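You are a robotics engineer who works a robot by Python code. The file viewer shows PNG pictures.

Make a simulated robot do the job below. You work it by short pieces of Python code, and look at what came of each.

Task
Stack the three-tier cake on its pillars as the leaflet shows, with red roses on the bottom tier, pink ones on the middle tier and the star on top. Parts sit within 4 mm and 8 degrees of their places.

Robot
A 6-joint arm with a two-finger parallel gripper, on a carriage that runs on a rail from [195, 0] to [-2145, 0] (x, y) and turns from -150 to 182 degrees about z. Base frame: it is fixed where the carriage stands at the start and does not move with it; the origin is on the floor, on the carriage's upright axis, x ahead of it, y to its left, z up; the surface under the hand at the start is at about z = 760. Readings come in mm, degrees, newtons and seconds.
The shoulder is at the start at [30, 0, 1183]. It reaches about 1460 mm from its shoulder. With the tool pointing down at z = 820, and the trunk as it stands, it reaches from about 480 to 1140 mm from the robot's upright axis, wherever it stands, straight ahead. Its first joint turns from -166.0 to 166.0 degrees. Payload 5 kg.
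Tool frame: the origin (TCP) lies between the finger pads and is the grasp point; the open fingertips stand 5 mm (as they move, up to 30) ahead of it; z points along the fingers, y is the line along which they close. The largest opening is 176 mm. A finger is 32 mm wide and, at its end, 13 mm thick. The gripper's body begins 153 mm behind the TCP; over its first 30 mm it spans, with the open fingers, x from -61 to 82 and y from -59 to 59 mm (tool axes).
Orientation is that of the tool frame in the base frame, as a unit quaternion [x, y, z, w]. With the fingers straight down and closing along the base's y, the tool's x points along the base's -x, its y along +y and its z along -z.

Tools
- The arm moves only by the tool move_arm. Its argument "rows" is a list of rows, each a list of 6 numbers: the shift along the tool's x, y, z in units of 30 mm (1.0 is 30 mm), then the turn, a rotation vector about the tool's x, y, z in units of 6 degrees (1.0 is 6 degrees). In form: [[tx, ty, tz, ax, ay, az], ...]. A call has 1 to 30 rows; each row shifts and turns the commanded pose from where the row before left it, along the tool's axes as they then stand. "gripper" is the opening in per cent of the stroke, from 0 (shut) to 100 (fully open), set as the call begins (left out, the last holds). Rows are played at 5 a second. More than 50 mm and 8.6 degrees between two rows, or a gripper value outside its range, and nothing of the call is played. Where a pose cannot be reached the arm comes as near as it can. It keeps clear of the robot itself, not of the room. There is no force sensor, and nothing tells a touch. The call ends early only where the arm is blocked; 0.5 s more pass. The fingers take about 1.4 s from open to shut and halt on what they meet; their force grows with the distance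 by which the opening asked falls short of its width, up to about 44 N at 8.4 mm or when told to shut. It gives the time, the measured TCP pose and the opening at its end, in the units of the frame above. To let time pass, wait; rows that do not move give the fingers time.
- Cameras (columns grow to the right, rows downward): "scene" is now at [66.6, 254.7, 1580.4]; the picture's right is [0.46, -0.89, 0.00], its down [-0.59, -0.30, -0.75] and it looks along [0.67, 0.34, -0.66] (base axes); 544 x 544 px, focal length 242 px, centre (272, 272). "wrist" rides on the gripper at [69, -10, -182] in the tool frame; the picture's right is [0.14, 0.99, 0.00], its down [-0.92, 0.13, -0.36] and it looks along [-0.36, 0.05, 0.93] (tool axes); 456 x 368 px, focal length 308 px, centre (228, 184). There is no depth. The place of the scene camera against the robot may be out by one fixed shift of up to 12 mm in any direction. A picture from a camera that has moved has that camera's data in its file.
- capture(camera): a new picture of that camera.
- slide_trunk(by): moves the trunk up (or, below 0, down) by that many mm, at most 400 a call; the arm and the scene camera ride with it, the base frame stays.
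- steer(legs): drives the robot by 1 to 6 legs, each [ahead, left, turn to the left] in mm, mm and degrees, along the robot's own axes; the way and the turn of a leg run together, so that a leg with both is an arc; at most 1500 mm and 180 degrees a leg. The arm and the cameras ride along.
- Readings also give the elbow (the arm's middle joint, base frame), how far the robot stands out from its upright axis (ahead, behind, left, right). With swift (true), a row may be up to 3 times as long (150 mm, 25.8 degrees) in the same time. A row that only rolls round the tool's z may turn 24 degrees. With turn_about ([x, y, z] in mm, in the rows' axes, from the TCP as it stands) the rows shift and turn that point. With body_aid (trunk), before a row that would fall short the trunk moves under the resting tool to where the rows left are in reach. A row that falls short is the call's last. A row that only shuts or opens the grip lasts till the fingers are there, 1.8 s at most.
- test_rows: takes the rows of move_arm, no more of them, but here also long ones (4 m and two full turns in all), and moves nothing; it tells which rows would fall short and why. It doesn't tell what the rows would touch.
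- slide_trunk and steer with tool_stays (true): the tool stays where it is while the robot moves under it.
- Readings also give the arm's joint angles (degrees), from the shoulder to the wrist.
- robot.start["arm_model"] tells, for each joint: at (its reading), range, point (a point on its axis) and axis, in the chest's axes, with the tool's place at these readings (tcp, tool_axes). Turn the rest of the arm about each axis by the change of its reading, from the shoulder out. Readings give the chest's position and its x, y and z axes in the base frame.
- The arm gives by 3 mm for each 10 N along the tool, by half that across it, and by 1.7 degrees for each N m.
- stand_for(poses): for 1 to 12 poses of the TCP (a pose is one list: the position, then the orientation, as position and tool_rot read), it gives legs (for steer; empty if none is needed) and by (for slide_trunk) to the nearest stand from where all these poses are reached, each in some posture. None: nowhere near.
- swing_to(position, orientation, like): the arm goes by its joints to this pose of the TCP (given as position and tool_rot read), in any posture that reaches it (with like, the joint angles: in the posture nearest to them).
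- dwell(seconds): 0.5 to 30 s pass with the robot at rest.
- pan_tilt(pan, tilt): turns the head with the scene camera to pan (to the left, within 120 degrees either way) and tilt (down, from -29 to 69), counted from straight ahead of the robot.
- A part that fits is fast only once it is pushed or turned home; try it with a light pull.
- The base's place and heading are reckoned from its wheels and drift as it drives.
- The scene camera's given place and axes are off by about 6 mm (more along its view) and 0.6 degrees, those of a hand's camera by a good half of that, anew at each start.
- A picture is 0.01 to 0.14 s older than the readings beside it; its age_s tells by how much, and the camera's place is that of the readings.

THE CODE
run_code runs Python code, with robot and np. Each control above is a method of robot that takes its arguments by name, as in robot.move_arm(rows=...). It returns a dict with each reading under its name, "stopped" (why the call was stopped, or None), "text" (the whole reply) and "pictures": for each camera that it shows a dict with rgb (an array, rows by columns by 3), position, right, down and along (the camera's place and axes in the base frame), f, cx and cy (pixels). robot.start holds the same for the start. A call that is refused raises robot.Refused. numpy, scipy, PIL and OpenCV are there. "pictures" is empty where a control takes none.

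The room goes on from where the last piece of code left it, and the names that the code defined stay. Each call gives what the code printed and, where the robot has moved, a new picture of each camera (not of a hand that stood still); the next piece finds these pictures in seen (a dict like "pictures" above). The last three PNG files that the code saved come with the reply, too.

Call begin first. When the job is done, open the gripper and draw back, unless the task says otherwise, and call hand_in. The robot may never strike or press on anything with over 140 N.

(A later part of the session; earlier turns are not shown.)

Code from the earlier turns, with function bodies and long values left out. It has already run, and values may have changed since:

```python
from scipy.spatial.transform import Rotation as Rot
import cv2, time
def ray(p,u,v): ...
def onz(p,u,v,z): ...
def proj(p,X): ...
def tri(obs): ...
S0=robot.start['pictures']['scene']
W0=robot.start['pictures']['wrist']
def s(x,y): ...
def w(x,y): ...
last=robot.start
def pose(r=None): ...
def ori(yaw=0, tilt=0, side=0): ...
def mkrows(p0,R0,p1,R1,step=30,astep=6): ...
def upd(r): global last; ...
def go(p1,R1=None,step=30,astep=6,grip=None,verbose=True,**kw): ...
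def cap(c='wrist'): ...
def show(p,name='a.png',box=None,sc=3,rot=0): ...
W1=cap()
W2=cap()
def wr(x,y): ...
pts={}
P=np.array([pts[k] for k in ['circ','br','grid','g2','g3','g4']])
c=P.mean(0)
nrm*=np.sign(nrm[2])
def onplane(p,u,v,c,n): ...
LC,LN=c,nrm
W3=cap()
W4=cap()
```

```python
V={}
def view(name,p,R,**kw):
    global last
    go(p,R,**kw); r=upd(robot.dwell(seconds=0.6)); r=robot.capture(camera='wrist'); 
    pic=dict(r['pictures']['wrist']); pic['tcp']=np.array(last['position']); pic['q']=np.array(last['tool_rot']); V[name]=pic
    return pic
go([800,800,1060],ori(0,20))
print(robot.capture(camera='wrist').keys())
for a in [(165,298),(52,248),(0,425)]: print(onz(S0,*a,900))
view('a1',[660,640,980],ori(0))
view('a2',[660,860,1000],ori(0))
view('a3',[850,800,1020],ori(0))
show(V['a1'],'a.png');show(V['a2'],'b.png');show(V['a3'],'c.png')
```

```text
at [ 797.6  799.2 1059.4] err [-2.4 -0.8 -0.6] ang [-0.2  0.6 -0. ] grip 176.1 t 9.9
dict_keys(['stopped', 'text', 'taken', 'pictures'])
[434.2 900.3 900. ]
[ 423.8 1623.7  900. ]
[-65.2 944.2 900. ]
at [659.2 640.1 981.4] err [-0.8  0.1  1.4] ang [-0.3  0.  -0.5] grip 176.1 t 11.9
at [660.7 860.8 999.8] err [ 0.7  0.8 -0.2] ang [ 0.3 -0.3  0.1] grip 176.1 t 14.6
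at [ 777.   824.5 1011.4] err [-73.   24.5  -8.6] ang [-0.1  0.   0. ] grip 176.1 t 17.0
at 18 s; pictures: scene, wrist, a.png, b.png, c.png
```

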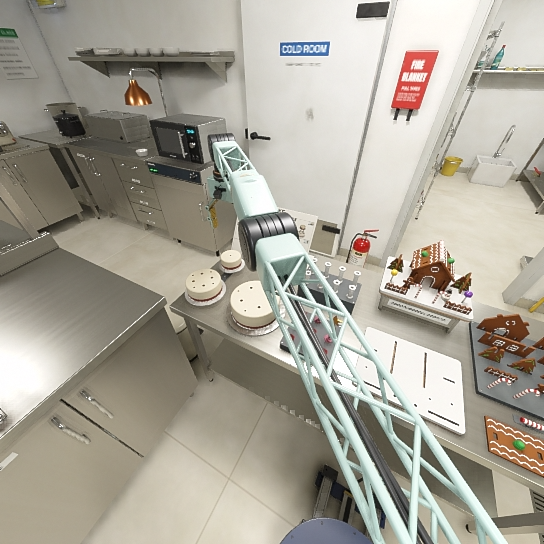

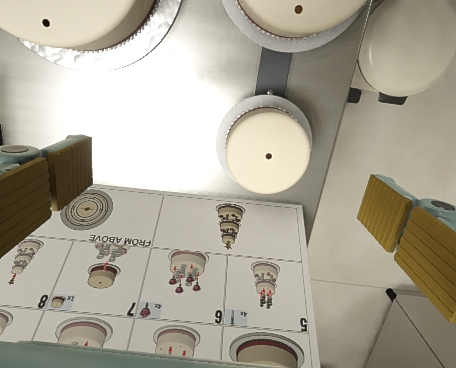

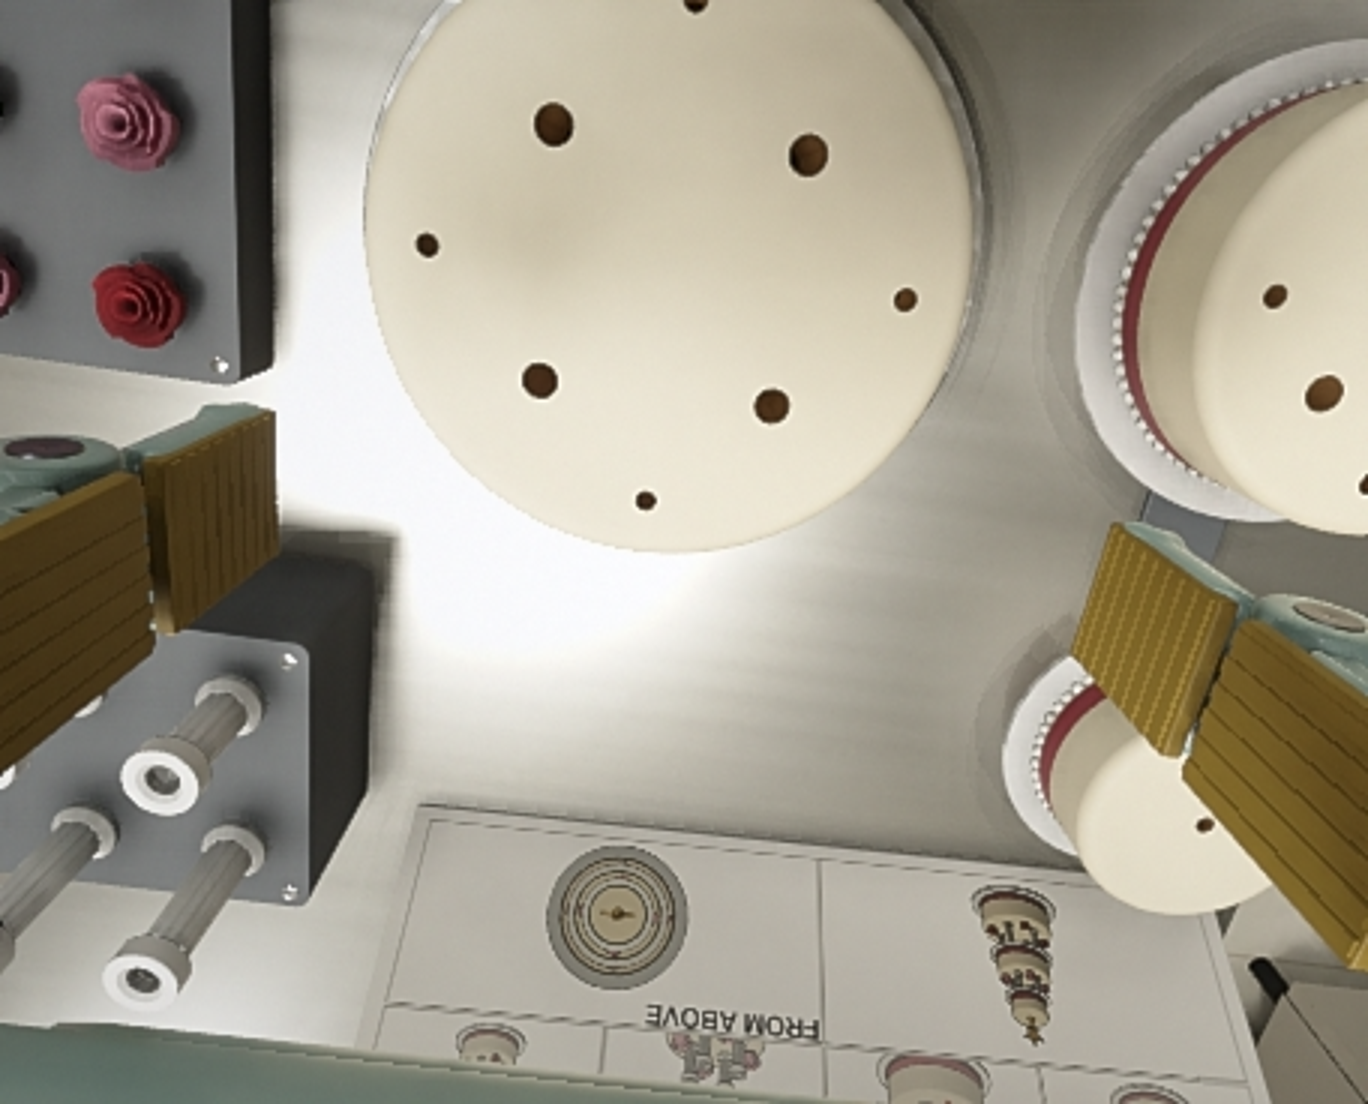

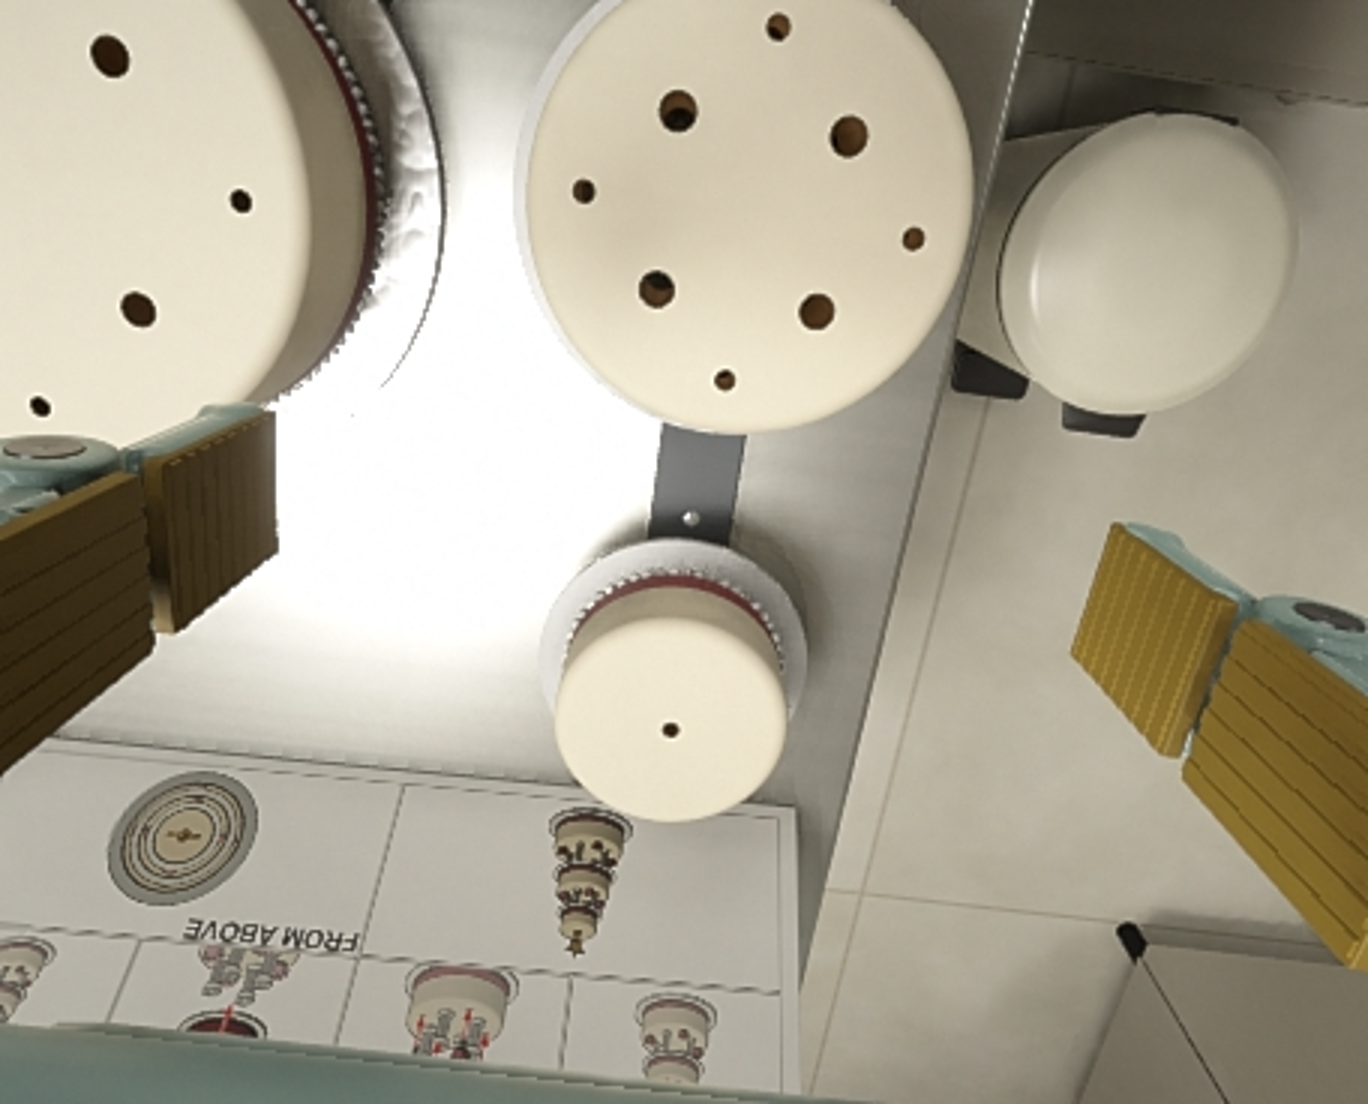

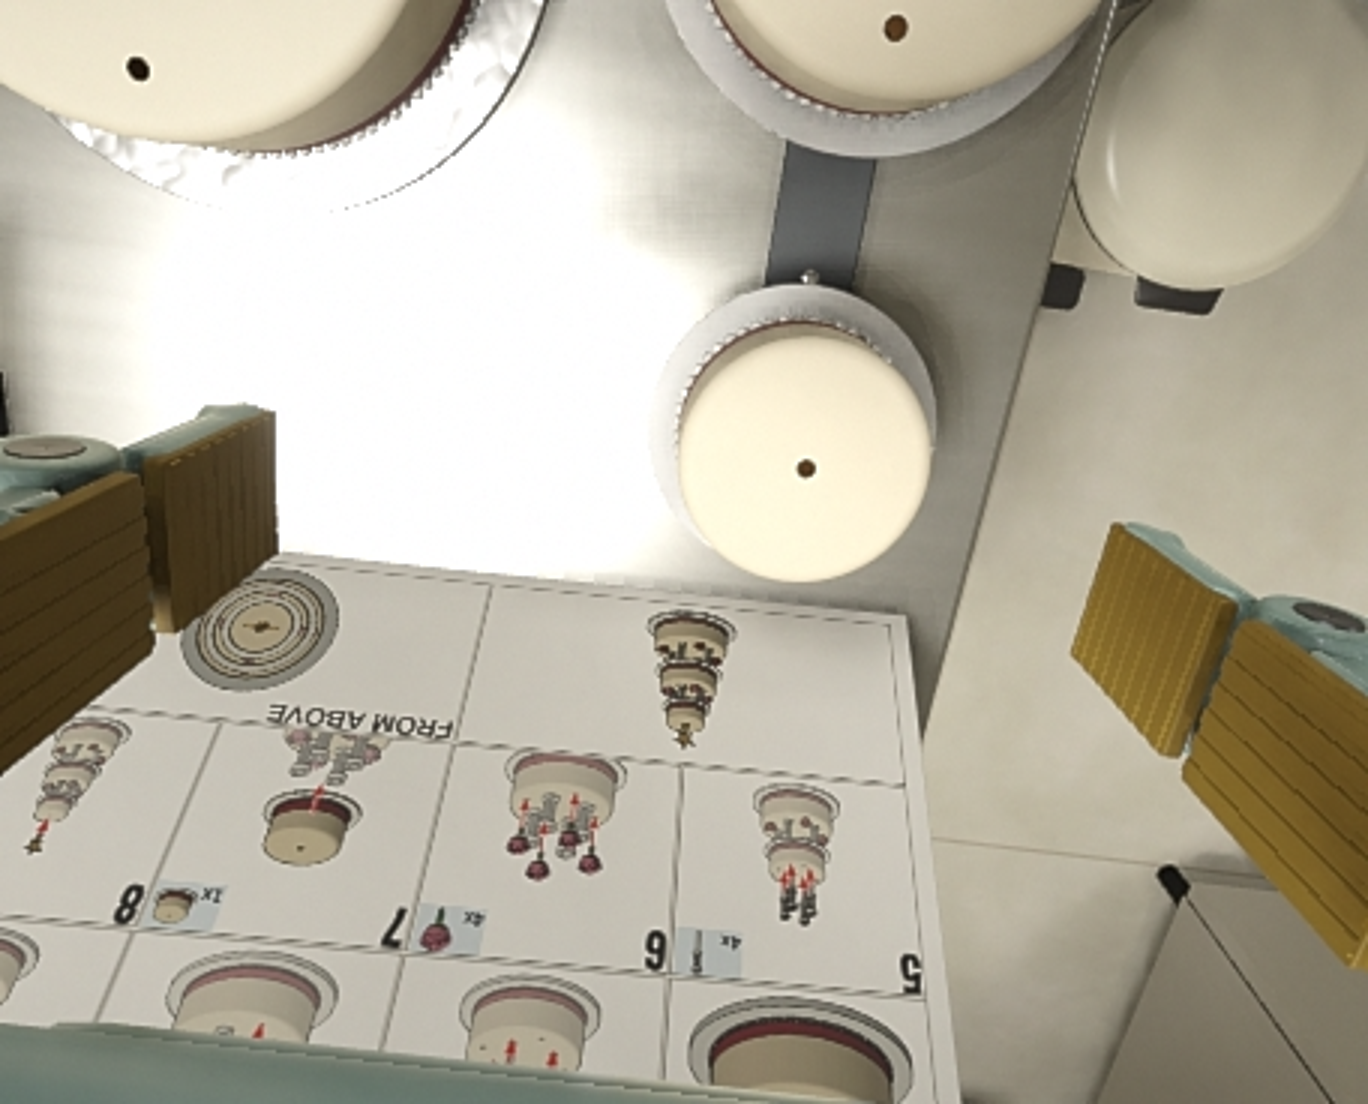

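```python
go([620,560,1100],ori(0))
q=[0,1,0,0]
print(robot.stand_for(poses=[[802,876,830]+q,[802,876,950]+q,[535,310,805]+q,[535,310,900]+q,[877,300,900]+q,[877,480,1050]+q,[630,625,1250]+q,[600,870,830]+q])['text'])
print(last['text'])
```

```text
at [ 619.   558.2 1100. ] err [-1.  -1.8  0. ] ang [-0.3  0.2 -0.1] grip 176.1 t 21.1
legs: [[191.6, 0.0, 0.0], [0.0, 0.0, 15.0]]
by: 100.0
t: 21.1
position: [619.0, 558.2, 1100.0]
tool_rot: [-0.001, 1.0, 0.003, 0.002]
grip_width: 176.1
joint angles: [-43.4, 35.3, 0.0, 92.9, 0.1, 51.5, 43.4]
elbow: [332.5, 281.5, 1687.6]
joints allow a turn about the tool's z of: [130.0, -210.0]
trunk travel left (down, up): [-150.0, 200.0]
robot x, y, heading: [-2.5, 0.2, 0.3]
stands out: [689.0, 2375.0, 678.0, 247.0]
chest position: [-1.2, 0.1, 1186.3]
chest axes: [[1.0, 0.0, 0.0], [0.0, 1.0, 0.0], [0.0, 0.0, 1.0]]
head pan, tilt: [27.3, 41.4]
at 21 s; pictures: scene, wrist
```

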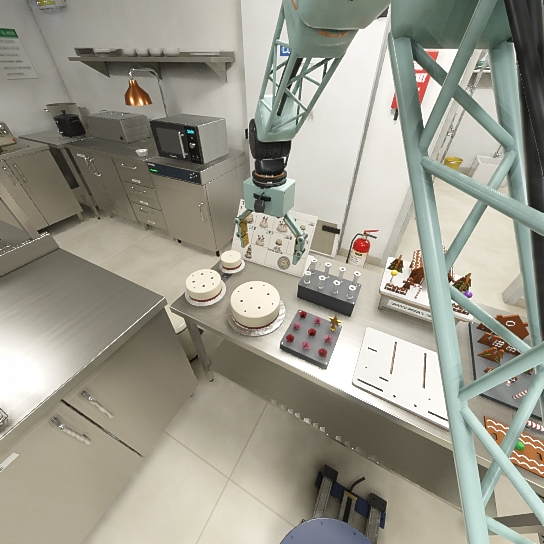

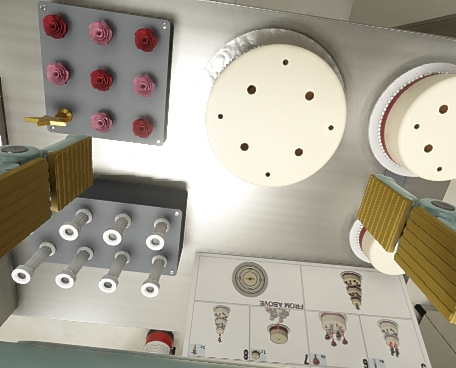

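```python
r=upd(robot.steer(legs=[[130,0,0]])); print(r['text'])
def test(ps,R=None):
    p,R0=pose(); rows=[]
    for x in ps:
        if len(x)==2: x,R1=x
        else: R1=R or R0
        x=np.array(x,float)
        rv=(R0.inv()*R1).as_rotvec(degrees=True)
        rows.append([float(v) for v in list(R0.inv().apply(x-p)/30)+list(rv/6)]);p,R0=x,R1
    print(robot.test_rows(rows=rows)['text'])
test([[802,876,1000],[802,876,820],[802,876,1150],[630,625,1250],[535,310,900],[535,310,800],[877,300,1050],[877,300,900]],ori(0))
```

```text
t: 22.6
position: [748.8, 559.9, 1099.2]
tool_rot: [0.001, 1.0, 0.001, 0.0]
grip_width: 176.1
joint angles: [-43.5, 35.5, 0.0, 92.6, 0.1, 51.9, 43.4]
elbow: [460.8, 282.5, 1685.6]
trunk travel left (down, up): [-152.0, 198.0]
robot x, y, heading: [128.6, -0.6, -0.0]
stands out: [690.0, 2504.0, 679.0, 247.0]
chest position: [129.2, -1.2, 1186.0]
chest axes: [[1.0, -0.0002, 0.0], [0.0002, 1.0, 0.0], [0.0, 0.0, 1.0]]
head pan, tilt: [27.3, 41.4]
would fall short: row 4, 5, 6, 7 (row 4: the arm would meet the robot's body; short by 7.0 mm and 0.0 degrees; another posture of the arm reaches the last pose; with body_aid the robot looks for a place from which the rows are in reach)
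at 23 s; pictures: scene, wrist
```

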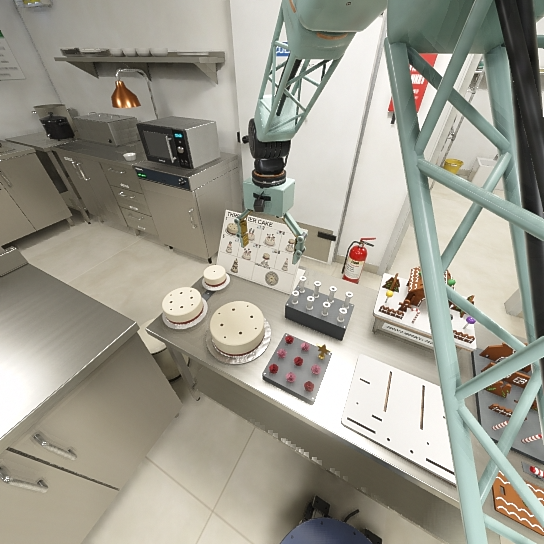

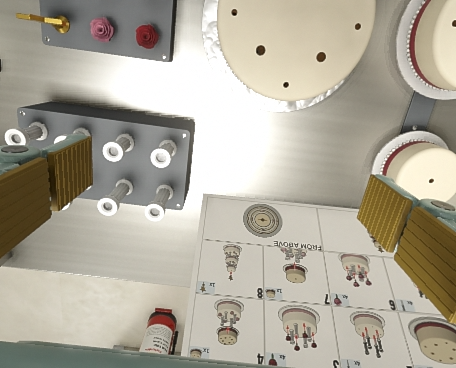

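```python
r=upd(robot.steer(legs=[[0,0,40]],tool_stays=True)); print(r['text'])
test([[802,876,1000],[802,876,820],[802,876,1150],[630,625,1250],[535,310,900],[535,310,800],[877,300,1050],[877,300,900]],ori(0))
r=upd(robot.pan_tilt(pan=5,tilt=42))
```

```text
t: 28.6
position: [750.9, 556.0, 1100.6]
tool_rot: [0.002, 1.0, 0.003, -0.001]
grip_width: 176.1
joint angles: [-2.0, 34.8, 0.0, 93.9, 0.4, 51.1, 41.7]
elbow: [457.7, 291.0, 1692.1]
trunk travel left (down, up): [-152.0, 198.0]
robot x, y, heading: [131.4, -0.8, 40.0]
stands out: [917.0, 2012.0, 1705.0, 292.0]
chest position: [129.4, -1.2, 1186.0]
chest axes: [[0.7688, 0.6395, 0.0], [-0.6395, 0.7688, 0.0], [0.0, 0.0, 1.0]]
head pan, tilt: [27.3, 41.4]
every row is in reach
at 30 s; pictures: scene, wrist
```

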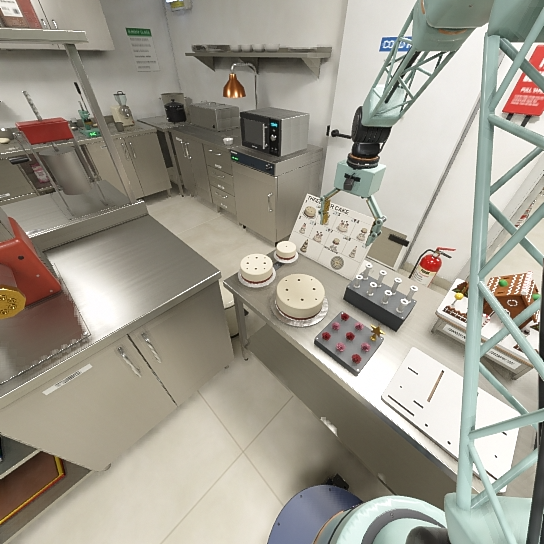

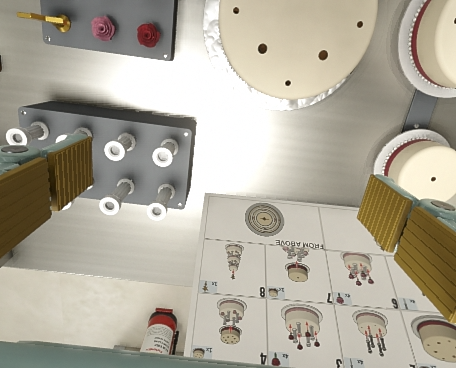

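```python
V={}
C0=np.array([630,625.,0])
for i,(yaw,z,off) in enumerate([(0,1000,20),(-50,960,20),(-100,1000,20),(-20,930,15),(45,1050,30),(90,980,20),(135,950,20),(180,1000,20)]):
    d=np.array([np.cos(np.radians(yaw)),np.sin(np.radians(yaw)),0])
    view(f'c{i}',C0-off*d+[0,0,z],ori(yaw),astep=8)
def montage(ims,name,cols=3,sc=1):
    ims=[i['rgb'] if isinstance(i,dict) else i for i in ims]
    h,w_=ims[0].shape[:2]; rows=(len(ims)+cols-1)//cols
    M=np.zeros((rows*h,cols*w_,3),np.uint8)
    for k,i in enumerate(ims): M[k//cols*h:k//cols*h+h,k%cols*w_:k%cols*w_+w_]=i
    show(M,name,sc=sc)
montage([V[f'c{i}'] for i in range(8)],'a.png')
for k,p in V.items():
    R=Rot.from_quat(p['q']); print(k,p['tcp'],np.round(R.inv().apply(p['position']-p['tcp']),2).tolist(),np.round(R.inv().apply(p['along']),4).tolist(),np.round(R.inv().apply(p['right']),4).tolist())
```

```text
at [609.9 622.8 998.9] err [-0.1 -2.2 -1.1] ang [0.1 0.3 0.1] grip 176.1 t 31.7
at [618.1 642.3 960.6] err [1.  2.  0.6] ang [ 0.3  0.  -0.1] grip 176.1 t 34.2
at [634.  643.9 999.7] err [ 0.5 -0.8 -0.3] ang [-0.  -0.2  0.1] grip 176.1 t 36.6
at [615.  629.9 929.9] err [-0.9 -0.2 -0.1] ang [ 0.   0.  -0.3] grip 176.1 t 39.8
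at [ 608.7  603.9 1049.8] err [-0.1  0.1 -0.2] ang [-0.5  0.2 -0. ] grip 176.1 t 42.6
at [630.1 603.6 978.6] err [ 0.1 -1.4 -1.4] ang [ 0.1  0.1 -0. ] grip 176.1 t 44.8
at [643.4 611.3 951.2] err [-0.7  0.4  1.2] ang [0.1 0.1 0. ] grip 176.1 t 47.0
at [650.5 624.3 997.1] err [ 0.5 -0.7 -2.9] ang [ 0.1 -0.  -0.3] grip 176.1 t 49.2
c0 [610.4 623.  999. ] [69.83, -8.75, -183.0] [-0.3591, 0.049, 0.932] [0.1388, 0.9904, 0.0013]
c1 [618.3 642.3 960.6] [69.06, -10.72, -182.55] [-0.3584, 0.0482, 0.9323] [0.1379, 0.9904, 0.0017]
c2 [ 634.   644.1 1000.2] [68.95, -10.24, -182.1] [-0.3615, 0.0507, 0.931] [0.1367, 0.9907, -0.0008]
c3 [615.1 629.9 929.9] [68.06, -9.14, -182.8] [-0.3575, 0.05, 0.9325] [0.1372, 0.9905, -0.0006]
c4 [ 608.7  604.  1049.4] [68.83, -9.05, -181.36] [-0.3593, 0.0491, 0.932] [0.1374, 0.9906, 0.0008]
c5 [630.3 603.9 978.4] [68.82, -9.82, -183.88] [-0.3625, 0.0497, 0.9306] [0.1353, 0.9908, -0.0003]
c6 [643.6 611.6 951.1] [68.55, -8.77, -182.87] [-0.3575, 0.0503, 0.9325] [0.1376, 0.9904, -0.0006]
c7 [650.4 624.2 997.2] [68.43, -10.13, -185.36] [-0.3599, 0.0495, 0.9317] [0.1386, 0.9904, 0.0009]
at 50 s; pictures: scene, wrist, a.png
```

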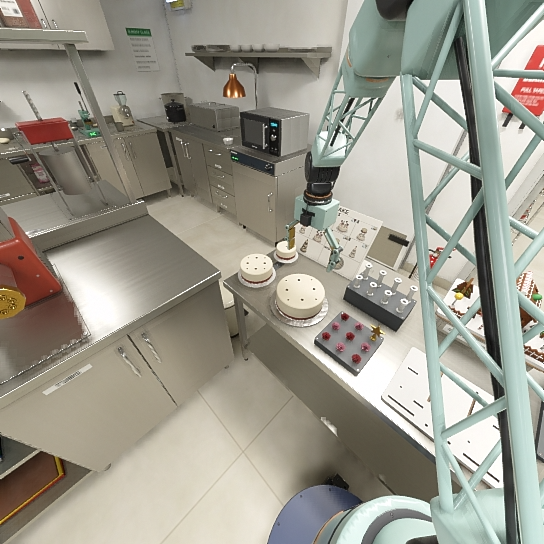

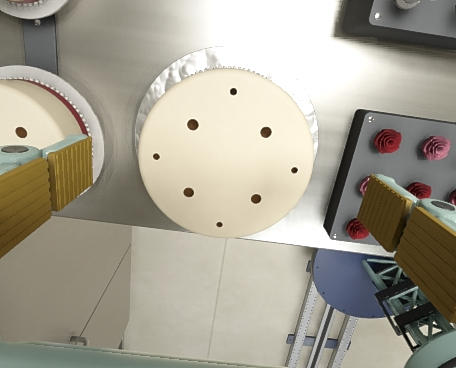

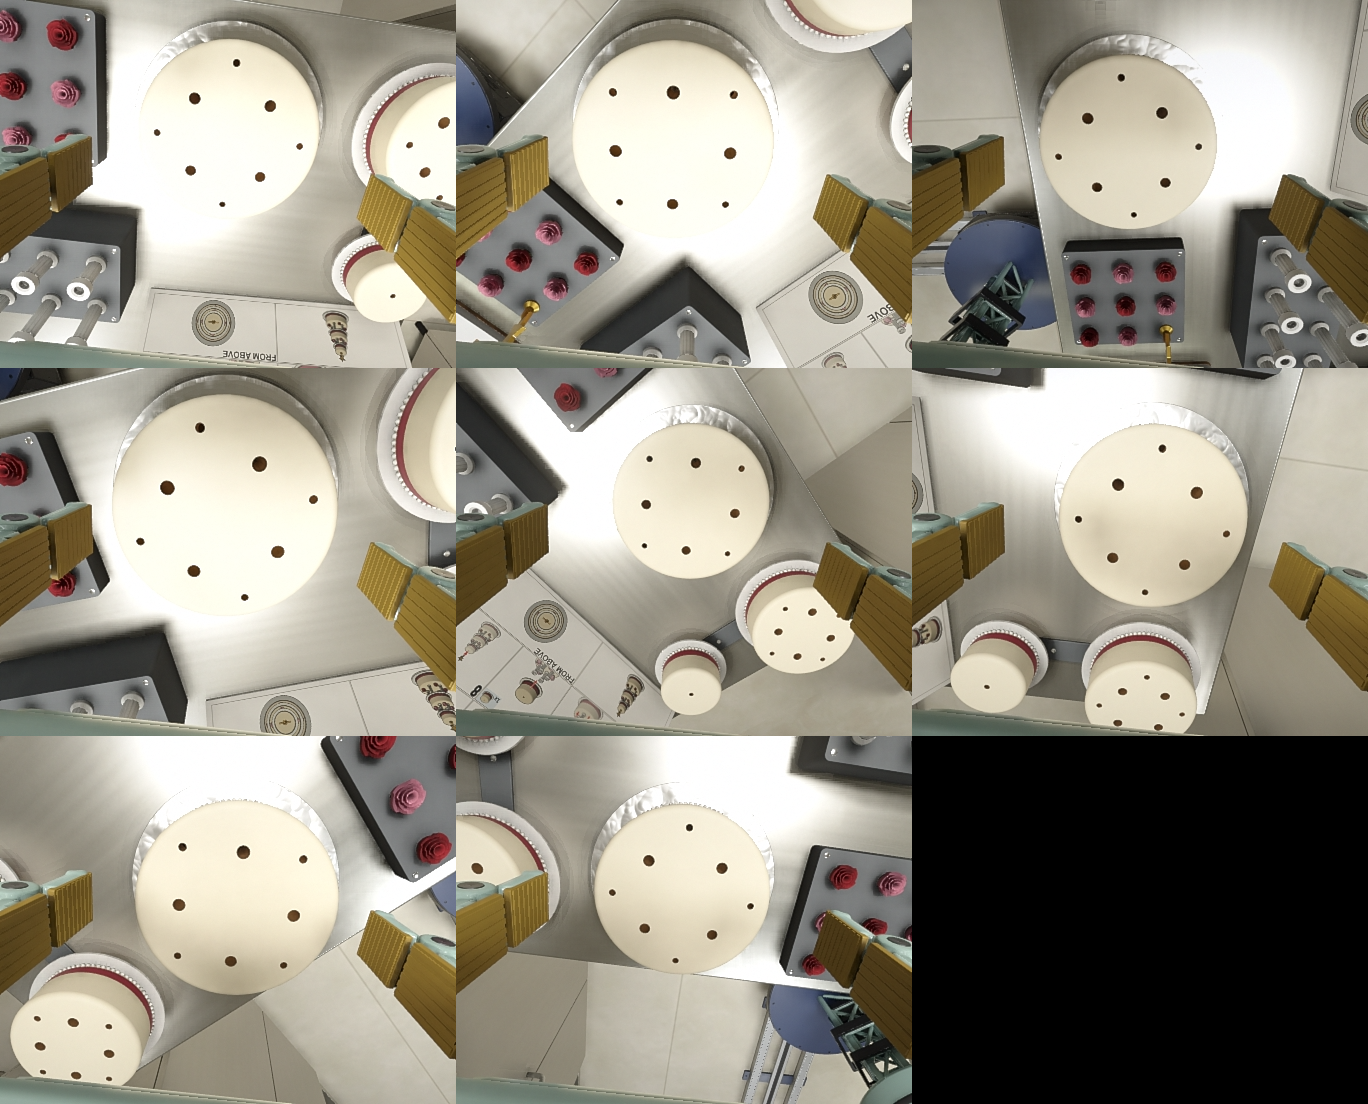

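```python
from scipy.optimize import least_squares
from scipy import ndimage as ndi
np.set_printoptions(precision=2,suppress=True)
def holes(p,minA=10,maxA=900):
    g=p['rgb'].astype(float)[:,:,1]
    bg=cv2.morphologyEx(g.astype(np.uint8),cv2.MORPH_CLOSE,cv2.getStructuringElement(cv2.MORPH_ELLIPSE,(35,35))).astype(float)
    m=(g<0.62*bg)&(bg>140)
    lab,n=ndi.label(m);out=[]
    for i,sl in enumerate(ndi.find_objects(lab)):
        mm=lab==i+1;A=mm.sum()
        if A<minA or A>maxA: continue
        if sl[0].start<2 or sl[1].start<2 or sl[0].stop>366 or sl[1].stop>454: continue
        h=sl[0].stop-sl[0].start;w_=sl[1].stop-sl[1].start
        if A<0.55*h*w_ or max(h,w_)>2*min(h,w_): continue
        d2=ndi.binary_dilation(mm,iterations=2); ring=ndi.binary_dilation(mm,iterations=4)&~d2
        b=np.median(g[ring])
        if g[ring].min()<0.8*b: continue
        wt=np.clip((0.9*b-g)/(0.9*b-0.4*b),0,1)*d2
        yy,xx=np.mgrid[:g.shape[0],:g.shape[1]]
        out.append(((wt*xx).sum()/wt.sum()+0.5,(wt*yy).sum()/wt.sum()+0.5,2*np.sqrt(wt.sum()/np.pi)))
    return np.array(out)
H0=holes(V['c0']); 
X0=np.array([onz(V['c0'],u,v,852) for u,v,d in H0]); X0=X0[np.linalg.norm(X0[:,:2]-C0[:2],axis=1)<100]
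ang=np.degrees(np.arctan2(X0[:,1]-625,X0[:,0]-630)); X0=X0[np.argsort((ang+20)%360)]; print(X0)
obs=[]
for k,p in V.items():
    H=holes(p); pr=proj(p,X0)
    for j in range(8):
        d=np.linalg.norm(H[:,:2]-pr[j],axis=1)
        if d.min()<12: obs.append((k,j,H[d.argmin(),:2],H[d.argmin(),2]))
print(len(obs))
def corr(p,c):
    # c: dt(3) in camera axes, drot(3) deg in camera axes
    M=np.stack([p['right'],p['down'],p['along']],1); M=Rot.from_matrix(M).as_matrix()
    M2=M@Rot.from_rotvec(c[3:6],degrees=True).as_matrix()
    q=dict(p); q['position']=p['position']+M@c[:3]; q['right'],q['down'],q['along']=M2.T
    return q
def res(x):
    c=x[:6];X=x[6:].reshape(-1,3);Q={k:corr(p,c) for k,p in V.items()}
    return np.concatenate([proj(Q[k],X[j])-uv for k,j,uv,d in obs]+[c[:3]/20,c[3:]/2])
sol=least_squares(res,np.r_[np.zeros(6),X0.ravel()]);print(sol.x[:6]);print(sol.x[6:].reshape(-1,3));r_=sol.fun[:-6].reshape(-1,2);print('rms',r_.std())
for k in V: 
    rr=np.array([r_[i] for i,o in enumerate(obs) if o[0]==k]);print(k,rr.mean(0),rr.std(0))
```

```text
[[693.93 628.81 852.  ]
 [654.07 667.1  852.  ]
 [612.97 704.1  852.  ]
 [574.73 664.14 852.  ]
 [537.84 623.01 852.  ]
 [577.6  584.89 852.  ]
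 [618.66 548.02 852.  ]
 [656.87 587.89 852.  ]]
64
[-4.05 -0.99 -3.83 -0.15  0.37 -0.92]
[[694.6  628.22 852.89]
 [653.79 666.16 852.62]
 [611.75 702.72 852.83]
 [573.82 661.92 852.64]
 [537.3  619.93 852.78]
 [578.08 582.03 852.6 ]
 [620.13 545.46 852.65]
 [658.01 586.26 852.62]]
rms 0.5280418415074675
c0 [0.67 0.62] [0.13 0.07]
c1 [0.22 0.68] [0.08 0.08]
c2 [-0.86 -0.21] [0.14 0.08]
c3 [-0.31 -0.49] [0.07 0.1 ]
c4 [-0.38  0.19] [0.2  0.17]
c5 [ 0.7  -0.59] [0.06 0.12]
c6 [-0.41  0.38] [0.06 0.16]
c7 [ 0.37 -0.58] [0.11 0.04]
at 50 s; pictures: none, as the robot has not moved
```

```python
def aim(target,R,dist):
    # TCP pose such that the camera looks at target from dist
    cam=np.array(target)-dist*R.apply([-0.36,0.05,0.93]); return cam-R.apply([69,-10,-182])
T0=np.array([616,624,852.])
L=[(120,-35,0),(90,-45,0),(60,-30,25),(30,20,0),(0,30,0),(-20,0,-30),(0,-45,0),(-40,-20,25),(-70,20,0),(0,0,30)]
for i,(yaw,t,sd) in enumerate(L):
    R=ori(yaw,t,sd); p=aim(T0,R,370); 
    tips=np.array([p+R.apply([a,b,10]) for a in(-16,16) for b in (-105,105)])
    print(i,p,tips[:,2].min())
test([(aim(T0,ori(*l),370),ori(*l)) for l in L[:5]])
```

```text
0 [ 603.17  663.23 1021.61] 1004.239410168476
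1 [ 624.5   693.23 1012.02] 993.6334882716654
2 [ 690.03  599.8  1008.22] 953.9403046619035
3 [519.99 558.75 982.37] 967.497232126818
4 [479.35 615.5  960.28] 943.6224639156133
5 [580.87 715.2  996.63] 935.4724639156132
6 [ 685.23  615.5  1012.02] 993.6334882716654
7 [ 558.35  572.89 1008.63] 952.9470501741454
8 [568.42 729.88 982.37] 967.497232126818
9 [551.8  535.59 988.13] 926.9724639156132
would fall short: row 4 (row 4: the arm can't take that pose from this posture; short by 7.0 mm and 2.0 degrees; another posture of the arm reaches the last pose; with body_aid the robot looks for a place from which the rows are in reach)
at 50 s; pictures: scene, wrist
```

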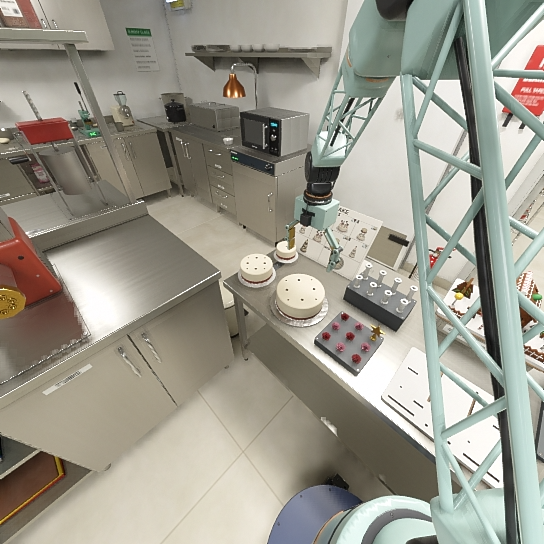

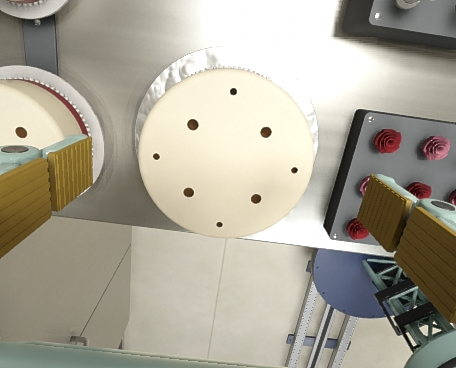

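```python
L=[(150,15,0),(120,-30,0),(80,-35,0),(60,-20,25),(30,5,0),(0,-10,-25),(0,-35,0),(-40,-10,20),(-70,20,0),(-30,10,0)]
test([(aim(T0,ori(*l),380),ori(*l)) for l in L[:5]])
for i,l in enumerate(L):
    R=ori(*l); p=aim(T0,R,380)
    pic=view(f'd{i}',p,R,astep=8)
    if np.linalg.norm(pic['tcp']-p)>6: print('short');break
montage([V[k] for k in V if k[0]=='d'],'a.png',cols=4)
```

```text
every row is in reach
at [ 714.9  577.5 1002.3] err [-0.73  0.63  2.29] ang [-0.09 -0.2  -0.08] grip 176.1 t 51.3
at [ 612.1  652.8 1035. ] err [1.8  0.93 0.66] ang [-0.24  0.01  0.2 ] grip 176.1 t 53.9
at [ 630.1  664.2 1030.4] err [-2.19 -0.36 -0.89] ang [-0.04  0.22  0.14] grip 176.1 t 56.3
at [ 681.8  574.2 1018.2] err [1.95 0.79 0.61] ang [-0.08 -0.38  0.03] grip 176.1 t 58.6
at [ 550.3  574.4 1017.7] err [ 1.23 -0.57  0.86] ang [-0.29  0.26  0.28] grip 176.1 t 60.8
at [ 576.7  687.  1020.4] err [-0.17 -1.28 -0.1 ] ang [0.06 0.09 0.31] grip 176.1 t 63.0
at [ 659.   613.6 1031.9] err [ 0.23 -1.4   0.61] ang [0.25 0.2  0.04] grip 176.1 t 65.1
at [ 542.2  596.8 1018.7] err [-0.55 -1.1  -0.66] ang [ 0.03 -0.55 -0.09] grip 176.1 t 68.0
at [567.  735.6 991.9] err [ 1.3  -0.28  2.03] ang [0.11 0.35 0.27] grip 176.1 t 70.9
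at [ 529.2  663.3 1008.9] err [ 1.3  -1.17 -0.12] ang [-0.52  0.35 -0.5 ] grip 176.1 t 73.2
at 74 s; pictures: scene, wrist, a.png
```

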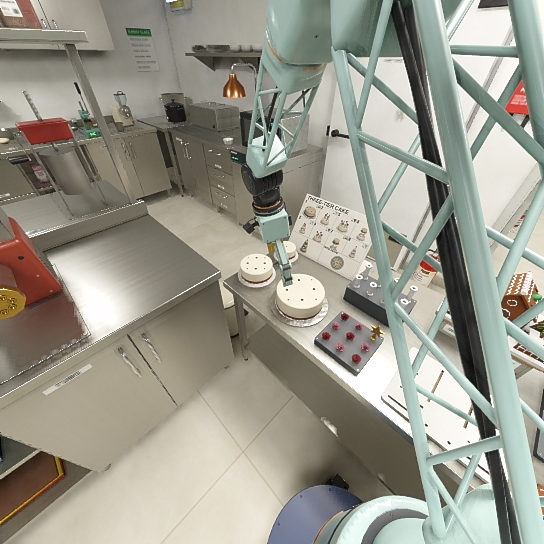

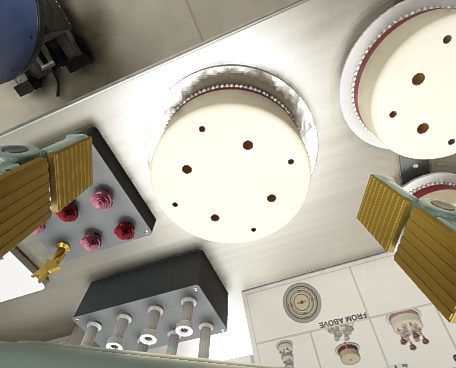

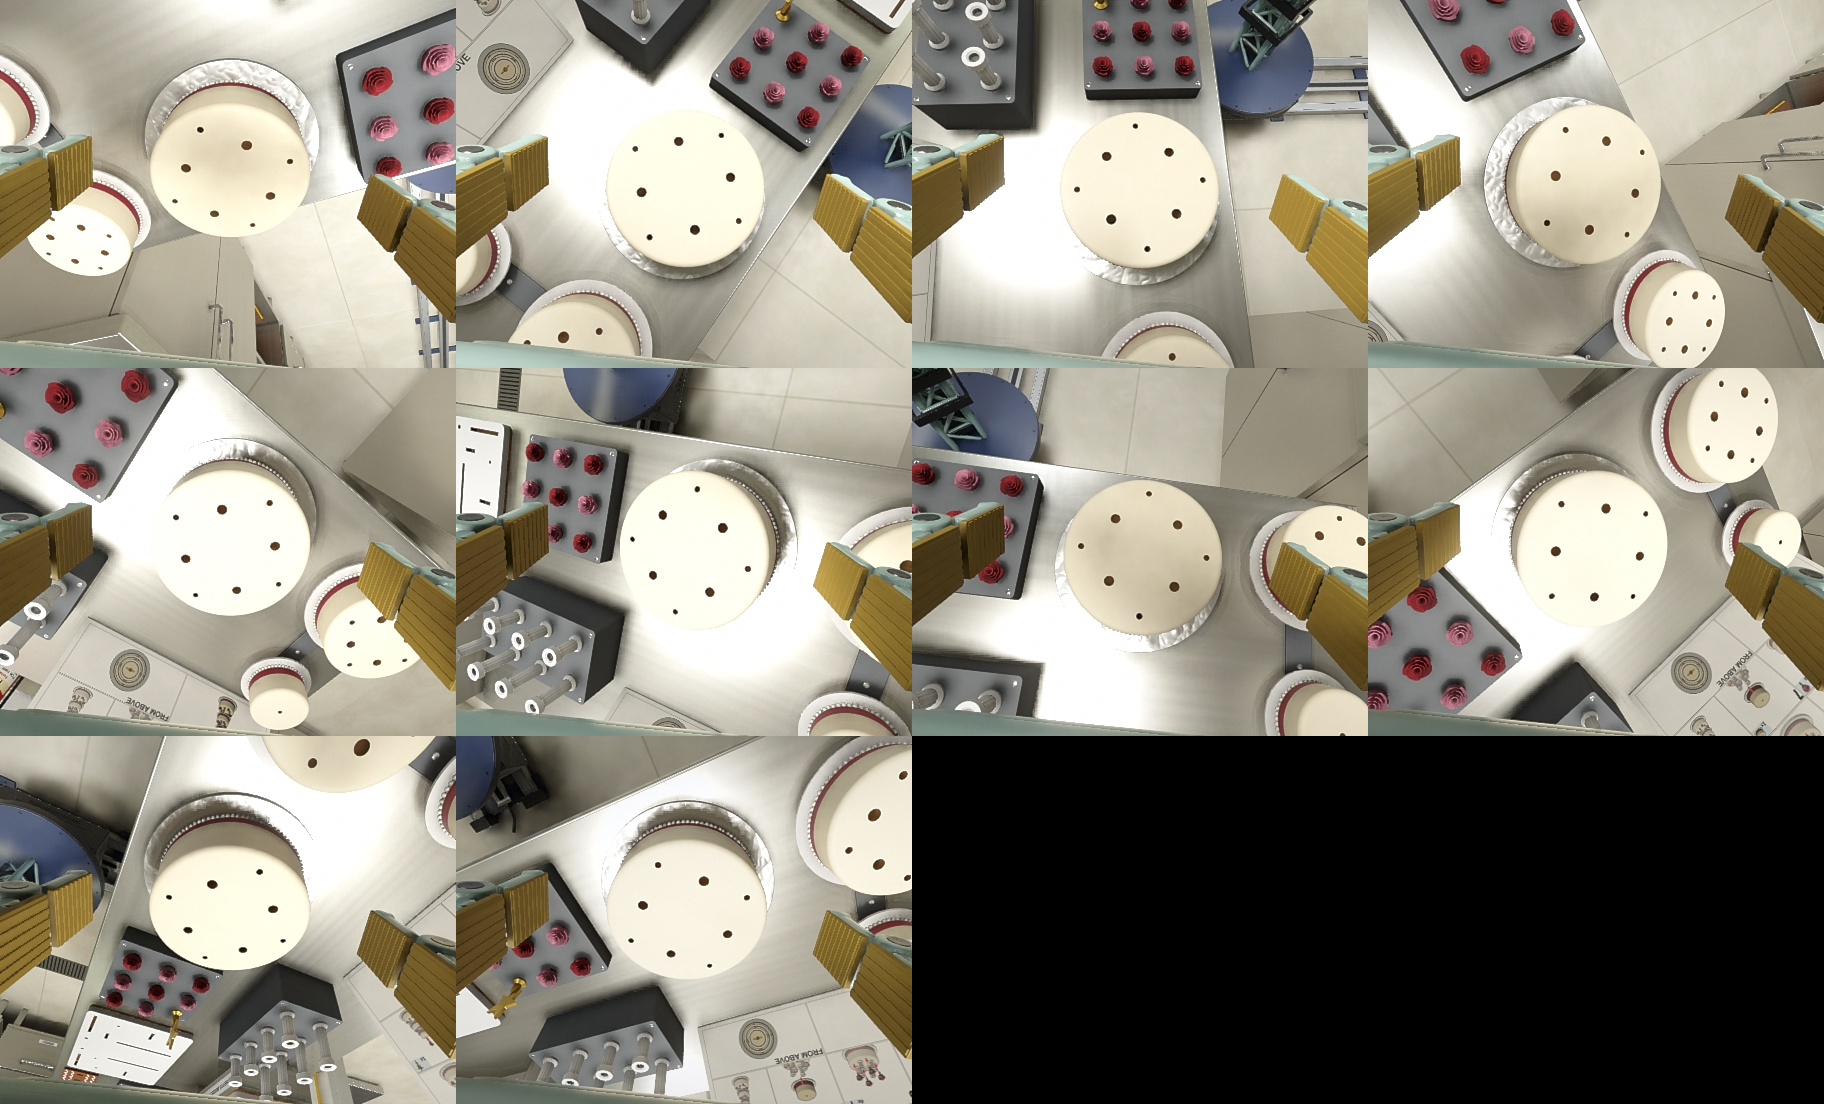

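```python
X0=sol.x[6:].reshape(-1,3).copy(); c0=sol.x[:6].copy()
obs=[]
for k,p in V.items():
    H=holes(p); pr=proj(corr(p,c0),X0)
    for j in range(8):
        d=np.linalg.norm(H[:,:2]-pr[j],axis=1)
        if d.min()<8: obs.append((k,j,H[d.argmin(),:2],H[d.argmin(),2]))
print(len(obs))
keys=list(V)
OB={k:(np.array([o[1] for o in obs if o[0]==k]),np.array([o[2] for o in obs if o[0]==k])) for k in keys}
# nominal mount
Ms=[];ts=[]
for p in V.values():
    R=Rot.from_quat(p['q']); ts.append(R.inv().apply(p['position']-p['tcp'])); Ms.append((R.inv()*Rot.from_matrix(np.stack([p['right'],p['down'],p['along']],1))).as_quat())
Tn=np.mean(ts,0); Mn=Rot.from_quat(Ms).mean(); print(Tn,np.std(ts,0),Mn.as_matrix().T.round(4).tolist())
def fromtcp(p):
    R=Rot.from_quat(p['q']); q=dict(p); q['position']=p['tcp']+R.apply(Tn); q['right'],q['down'],q['along']=(R*Mn).as_matrix().T; return q
for mode in ['pic','tcp']:
    VV={k:(p if mode=='pic' else fromtcp(p)) for k,p in V.items()}
    def res(x):
        c=x[:6];X=x[6:].reshape(-1,3)
        return np.concatenate([(proj(corr(VV[k],c),X[OB[k][0]])-OB[k][1]).ravel() for k in keys])
    so=least_squares(res,np.r_[c0,X0.ravel()]);print(mode,so.x[:6],so.x[6:].reshape(-1,3).mean(0),so.fun.std())
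    i=0
    for k in keys:
        n=len(OB[k][0])*2; rr=so.fun[i:i+n].reshape(-1,2); i+=n; print('  ',k,rr.mean(0),rr.std(0))
```

```text
code12:21: RuntimeWarning: invalid value encountered in scalar divide
  out.append(((wt*xx).sum()/wt.sum()+0.5,(wt*yy).sum()/wt.sum()+0.5,2*np.sqrt(wt.sum()/np.pi)))
128
[  68.72   -9.91 -183.01] [0.51 0.68 0.91] [[0.138, 0.9904, -0.0003], [-0.9232, 0.1286, -0.3621], [-0.3586, 0.0503, 0.9321]]
Traceback (most recent call last):
  File "code15", line 24, in <module>
    so=least_squares(res,np.r_[c0,X0.ravel()]);print(mode,so.x[:6],so.x[6:].reshape(-1,3).mean(0),so.fun.std())
  File "code15", line 23, in res
    return np.concatenate([(proj(corr(VV[k],c),X[OB[k][0]])-OB[k][1]).ravel() for k in keys])
                                               ~^^^^^^^^^^
IndexError: arrays used as indices must be of integer (or boolean) type
at 74 s; pictures: none, as the robot has not moved
```

```python
_holes=holes
def holes(p,**kw):
    with np.errstate(all='ignore'): H=_holes(p,**kw)
    return H[np.isfinite(H).all(1)] if len(H) else np.zeros((0,3))
obs=[]
for k,p in V.items():
    H=holes(p); pr=proj(corr(p,c0),X0)
    for j in range(8):
        d=np.linalg.norm(H[:,:2]-pr[j],axis=1)
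        if d.min()<8: obs.append((k,j,H[d.argmin(),:2],H[d.argmin(),2]))
print(len(obs))
OB={k:(np.array([o[1] for o in obs if o[0]==k]),np.array([o[2] for o in obs if o[0]==k])) for k in keys}
for mode in ['pic','tcp']:
    VV={k:(p if mode=='pic' else fromtcp(p)) for k,p in V.items()}
    def res(x):
        c=x[:6];X=x[6:].reshape(-1,3)
        return np.concatenate([(proj(corr(VV[k],c),X[OB[k][0]])-OB[k][1]).ravel() for k in keys])
    so=least_squares(res,np.r_[c0,X0.ravel()]);print(mode,so.x[:6],so.x[6:].reshape(-1,3).mean(0),so.fun.std())
    i=0
    for k in keys:
        n=len(OB[k][0])*2; rr=so.fun[i:i+n].reshape(-1,2); i+=n; print('  ',k,rr.mean(0),rr.std(0))
```

```text
144
pic [-1.72 -0.95  0.09 -0.04 -0.16  0.31] [616.21 624.32 851.78] 0.49864857886982483
   c0 [0.66 0.69] [0.13 0.08]
   c1 [0.31 0.83] [0.08 0.07]
   c2 [-0.66 -0.19] [0.13 0.08]
   c3 [-0.48 -0.39] [0.04 0.07]
   c4 [-0.3   0.26] [0.14 0.12]
   c5 [ 0.64 -0.75] [0.06 0.08]
   c6 [-0.4   0.21] [0.06 0.05]
   c7 [ 0.52 -0.75] [0.09 0.08]
   d0 [0.01 0.71] [0.13 0.16]
   d1 [0.34 0.47] [0.12 0.09]
   d2 [-0.72  0.67] [0.05 0.03]
   d3 [ 0.22 -0.22] [0.06 0.06]
   d4 [-0.03  0.1 ] [0.08 0.07]
   d5 [-0.55 -0.34] [0.08 0.07]
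   d6 [-0.51 -0.52] [0.04 0.12]
   d7 [-0.04  0.13] [0.06 0.03]
   d8 [ 0.66 -0.28] [0.21 0.05]
   d9 [ 0.34 -0.62] [0.12 0.16]
tcp [-0.53  0.11  0.62  0.11 -0.36  0.45] [616.57 624.39 851.71] 0.438938900104035
   c0 [1.27 0.09] [0.07 0.03]
   c1 [-1.03  0.07] [0.09 0.05]
   c2 [-0.59  0.16] [0.08 0.08]
   c3 [ 0.11 -0.  ] [0.09 0.07]
   c4 [-0.22  0.3 ] [0.09 0.04]
   c5 [0.04 0.48] [0.12 0.08]
   c6 [ 0.34 -0.46] [0.04 0.1 ]
   c7 [-0.09  0.  ] [0.32 0.25]
   d0 [ 0.19 -0.24] [0.12 0.07]
   d1 [ 0.35 -0.16] [0.08 0.09]
   d2 [-0.75  0.36] [0.06 0.04]
   d3 [-0.02 -0.21] [0.04 0.07]
   d4 [-0.03 -0.27] [0.06 0.09]
   d5 [-0.58 -0.44] [0.08 0.09]
   d6 [-0.06  0.64] [0.08 0.11]
   d7 [ 0.73 -0.05] [0.1  0.07]
   d8 [0.31 0.14] [0.1  0.04]
   d9 [ 0.01 -0.41] [0.03 0.05]
at 74 s; pictures: none, as the robot has not moved
```

```python
cmd=list(pose()); LOG=[]
def go(p1,R1=None,step=30,astep=7,grip=None,verbose=True,**kw):
    p0,R0=cmd; p1=np.array(p1,float); R1=R1 if R1 is not None else R0
    rows=mkrows(p0,R0,p1,R1,step,astep)
    for i in range(0,len(rows),30):
        a=dict(rows=rows[i:i+30],**kw)
        if grip is not None: a['gripper']=float(grip)
        r=upd(robot.move_arm(**a))
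        if r.get('stopped'): break
    cmd[0],cmd[1]=p1,R1
    p,R=pose(); e=p-p1; ea=(R*R1.inv()).as_rotvec(degrees=True)
    if verbose: print('at',p,'err',e,'ang',ea,'grip',r['grip_width'],'t',r['t'])
    if r.get('stopped') or np.linalg.norm(e)>6 or np.linalg.norm(ea)>2:
        print(r['text']); raise RuntimeError('move fell short')
    return r
def snap(name=None,dw=0.5):
    if dw: upd(robot.dwell(seconds=dw))
    pic=dict(robot.capture(camera='wrist')['pictures']['wrist']); pic['tcp']=np.array(last['position']); pic['q']=np.array(last['tool_rot']); pic['cp']=cmd[0].copy(); pic['cR']=cmd[1]; pic['grip']=last['grip_width']
    LOG.append(pic)
    if name: V[name]=pic
    return pic
def view(name,p,R,**kw):
    go(p,R,**kw); return snap(name)
view('e0',[580,380,960],ori(0))
view('e1',[600,370,920],ori(-60))
view('e2',[600,360,920],ori(70))
view('e3',[700,380,1020],ori(0))
view('e4',[830,390,1010],ori(0))
view('e5',[840,390,1010],ori(-80))
view('e6',[840,380,1010],ori(80))
view('e7',[760,390,980],ori(0,25))
montage([V[f'e{i}'] for i in range(8)],'a.png',cols=3,sc=1.3)
```

```text
at [578.3 380.8 959.4] err [-1.7  0.8 -0.6] ang [0.11 0.11 0.  ] grip 176.1 t 76.2
at [598.5 368.8 921.3] err [-1.5 -1.2  1.3] ang [ 0.1  -0.06 -0.1 ] grip 176.1 t 78.9
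at [598.7 361.6 921.1] err [-1.3  1.6  1.1] ang [-0.23  0.12  0.05] grip 176.1 t 83.6
at [ 699.2  382.2 1022.6] err [-0.8  2.2  2.6] ang [-0.23  0.57 -0.23] grip 176.1 t 86.6
at [ 828.2  390.2 1011.3] err [-1.8  0.2  1.3] ang [-0.46  0.8   0.  ] grip 176.1 t 88.6
at [ 838.4  389.8 1010.4] err [-1.6 -0.2  0.4] ang [-0.42  0.21 -0.18] grip 176.1 t 91.9
at [ 838.1  380.  1009.3] err [-1.9  0.  -0.7] ang [-0.09 -0.07  0.18] grip 176.1 t 97.4
at [758.9 390.7 980.7] err [-1.1  0.7  0.7] ang [-0.27  0.04  0.17] grip 176.1 t 101.0
at 101 s; pictures: scene, wrist, a.png
```

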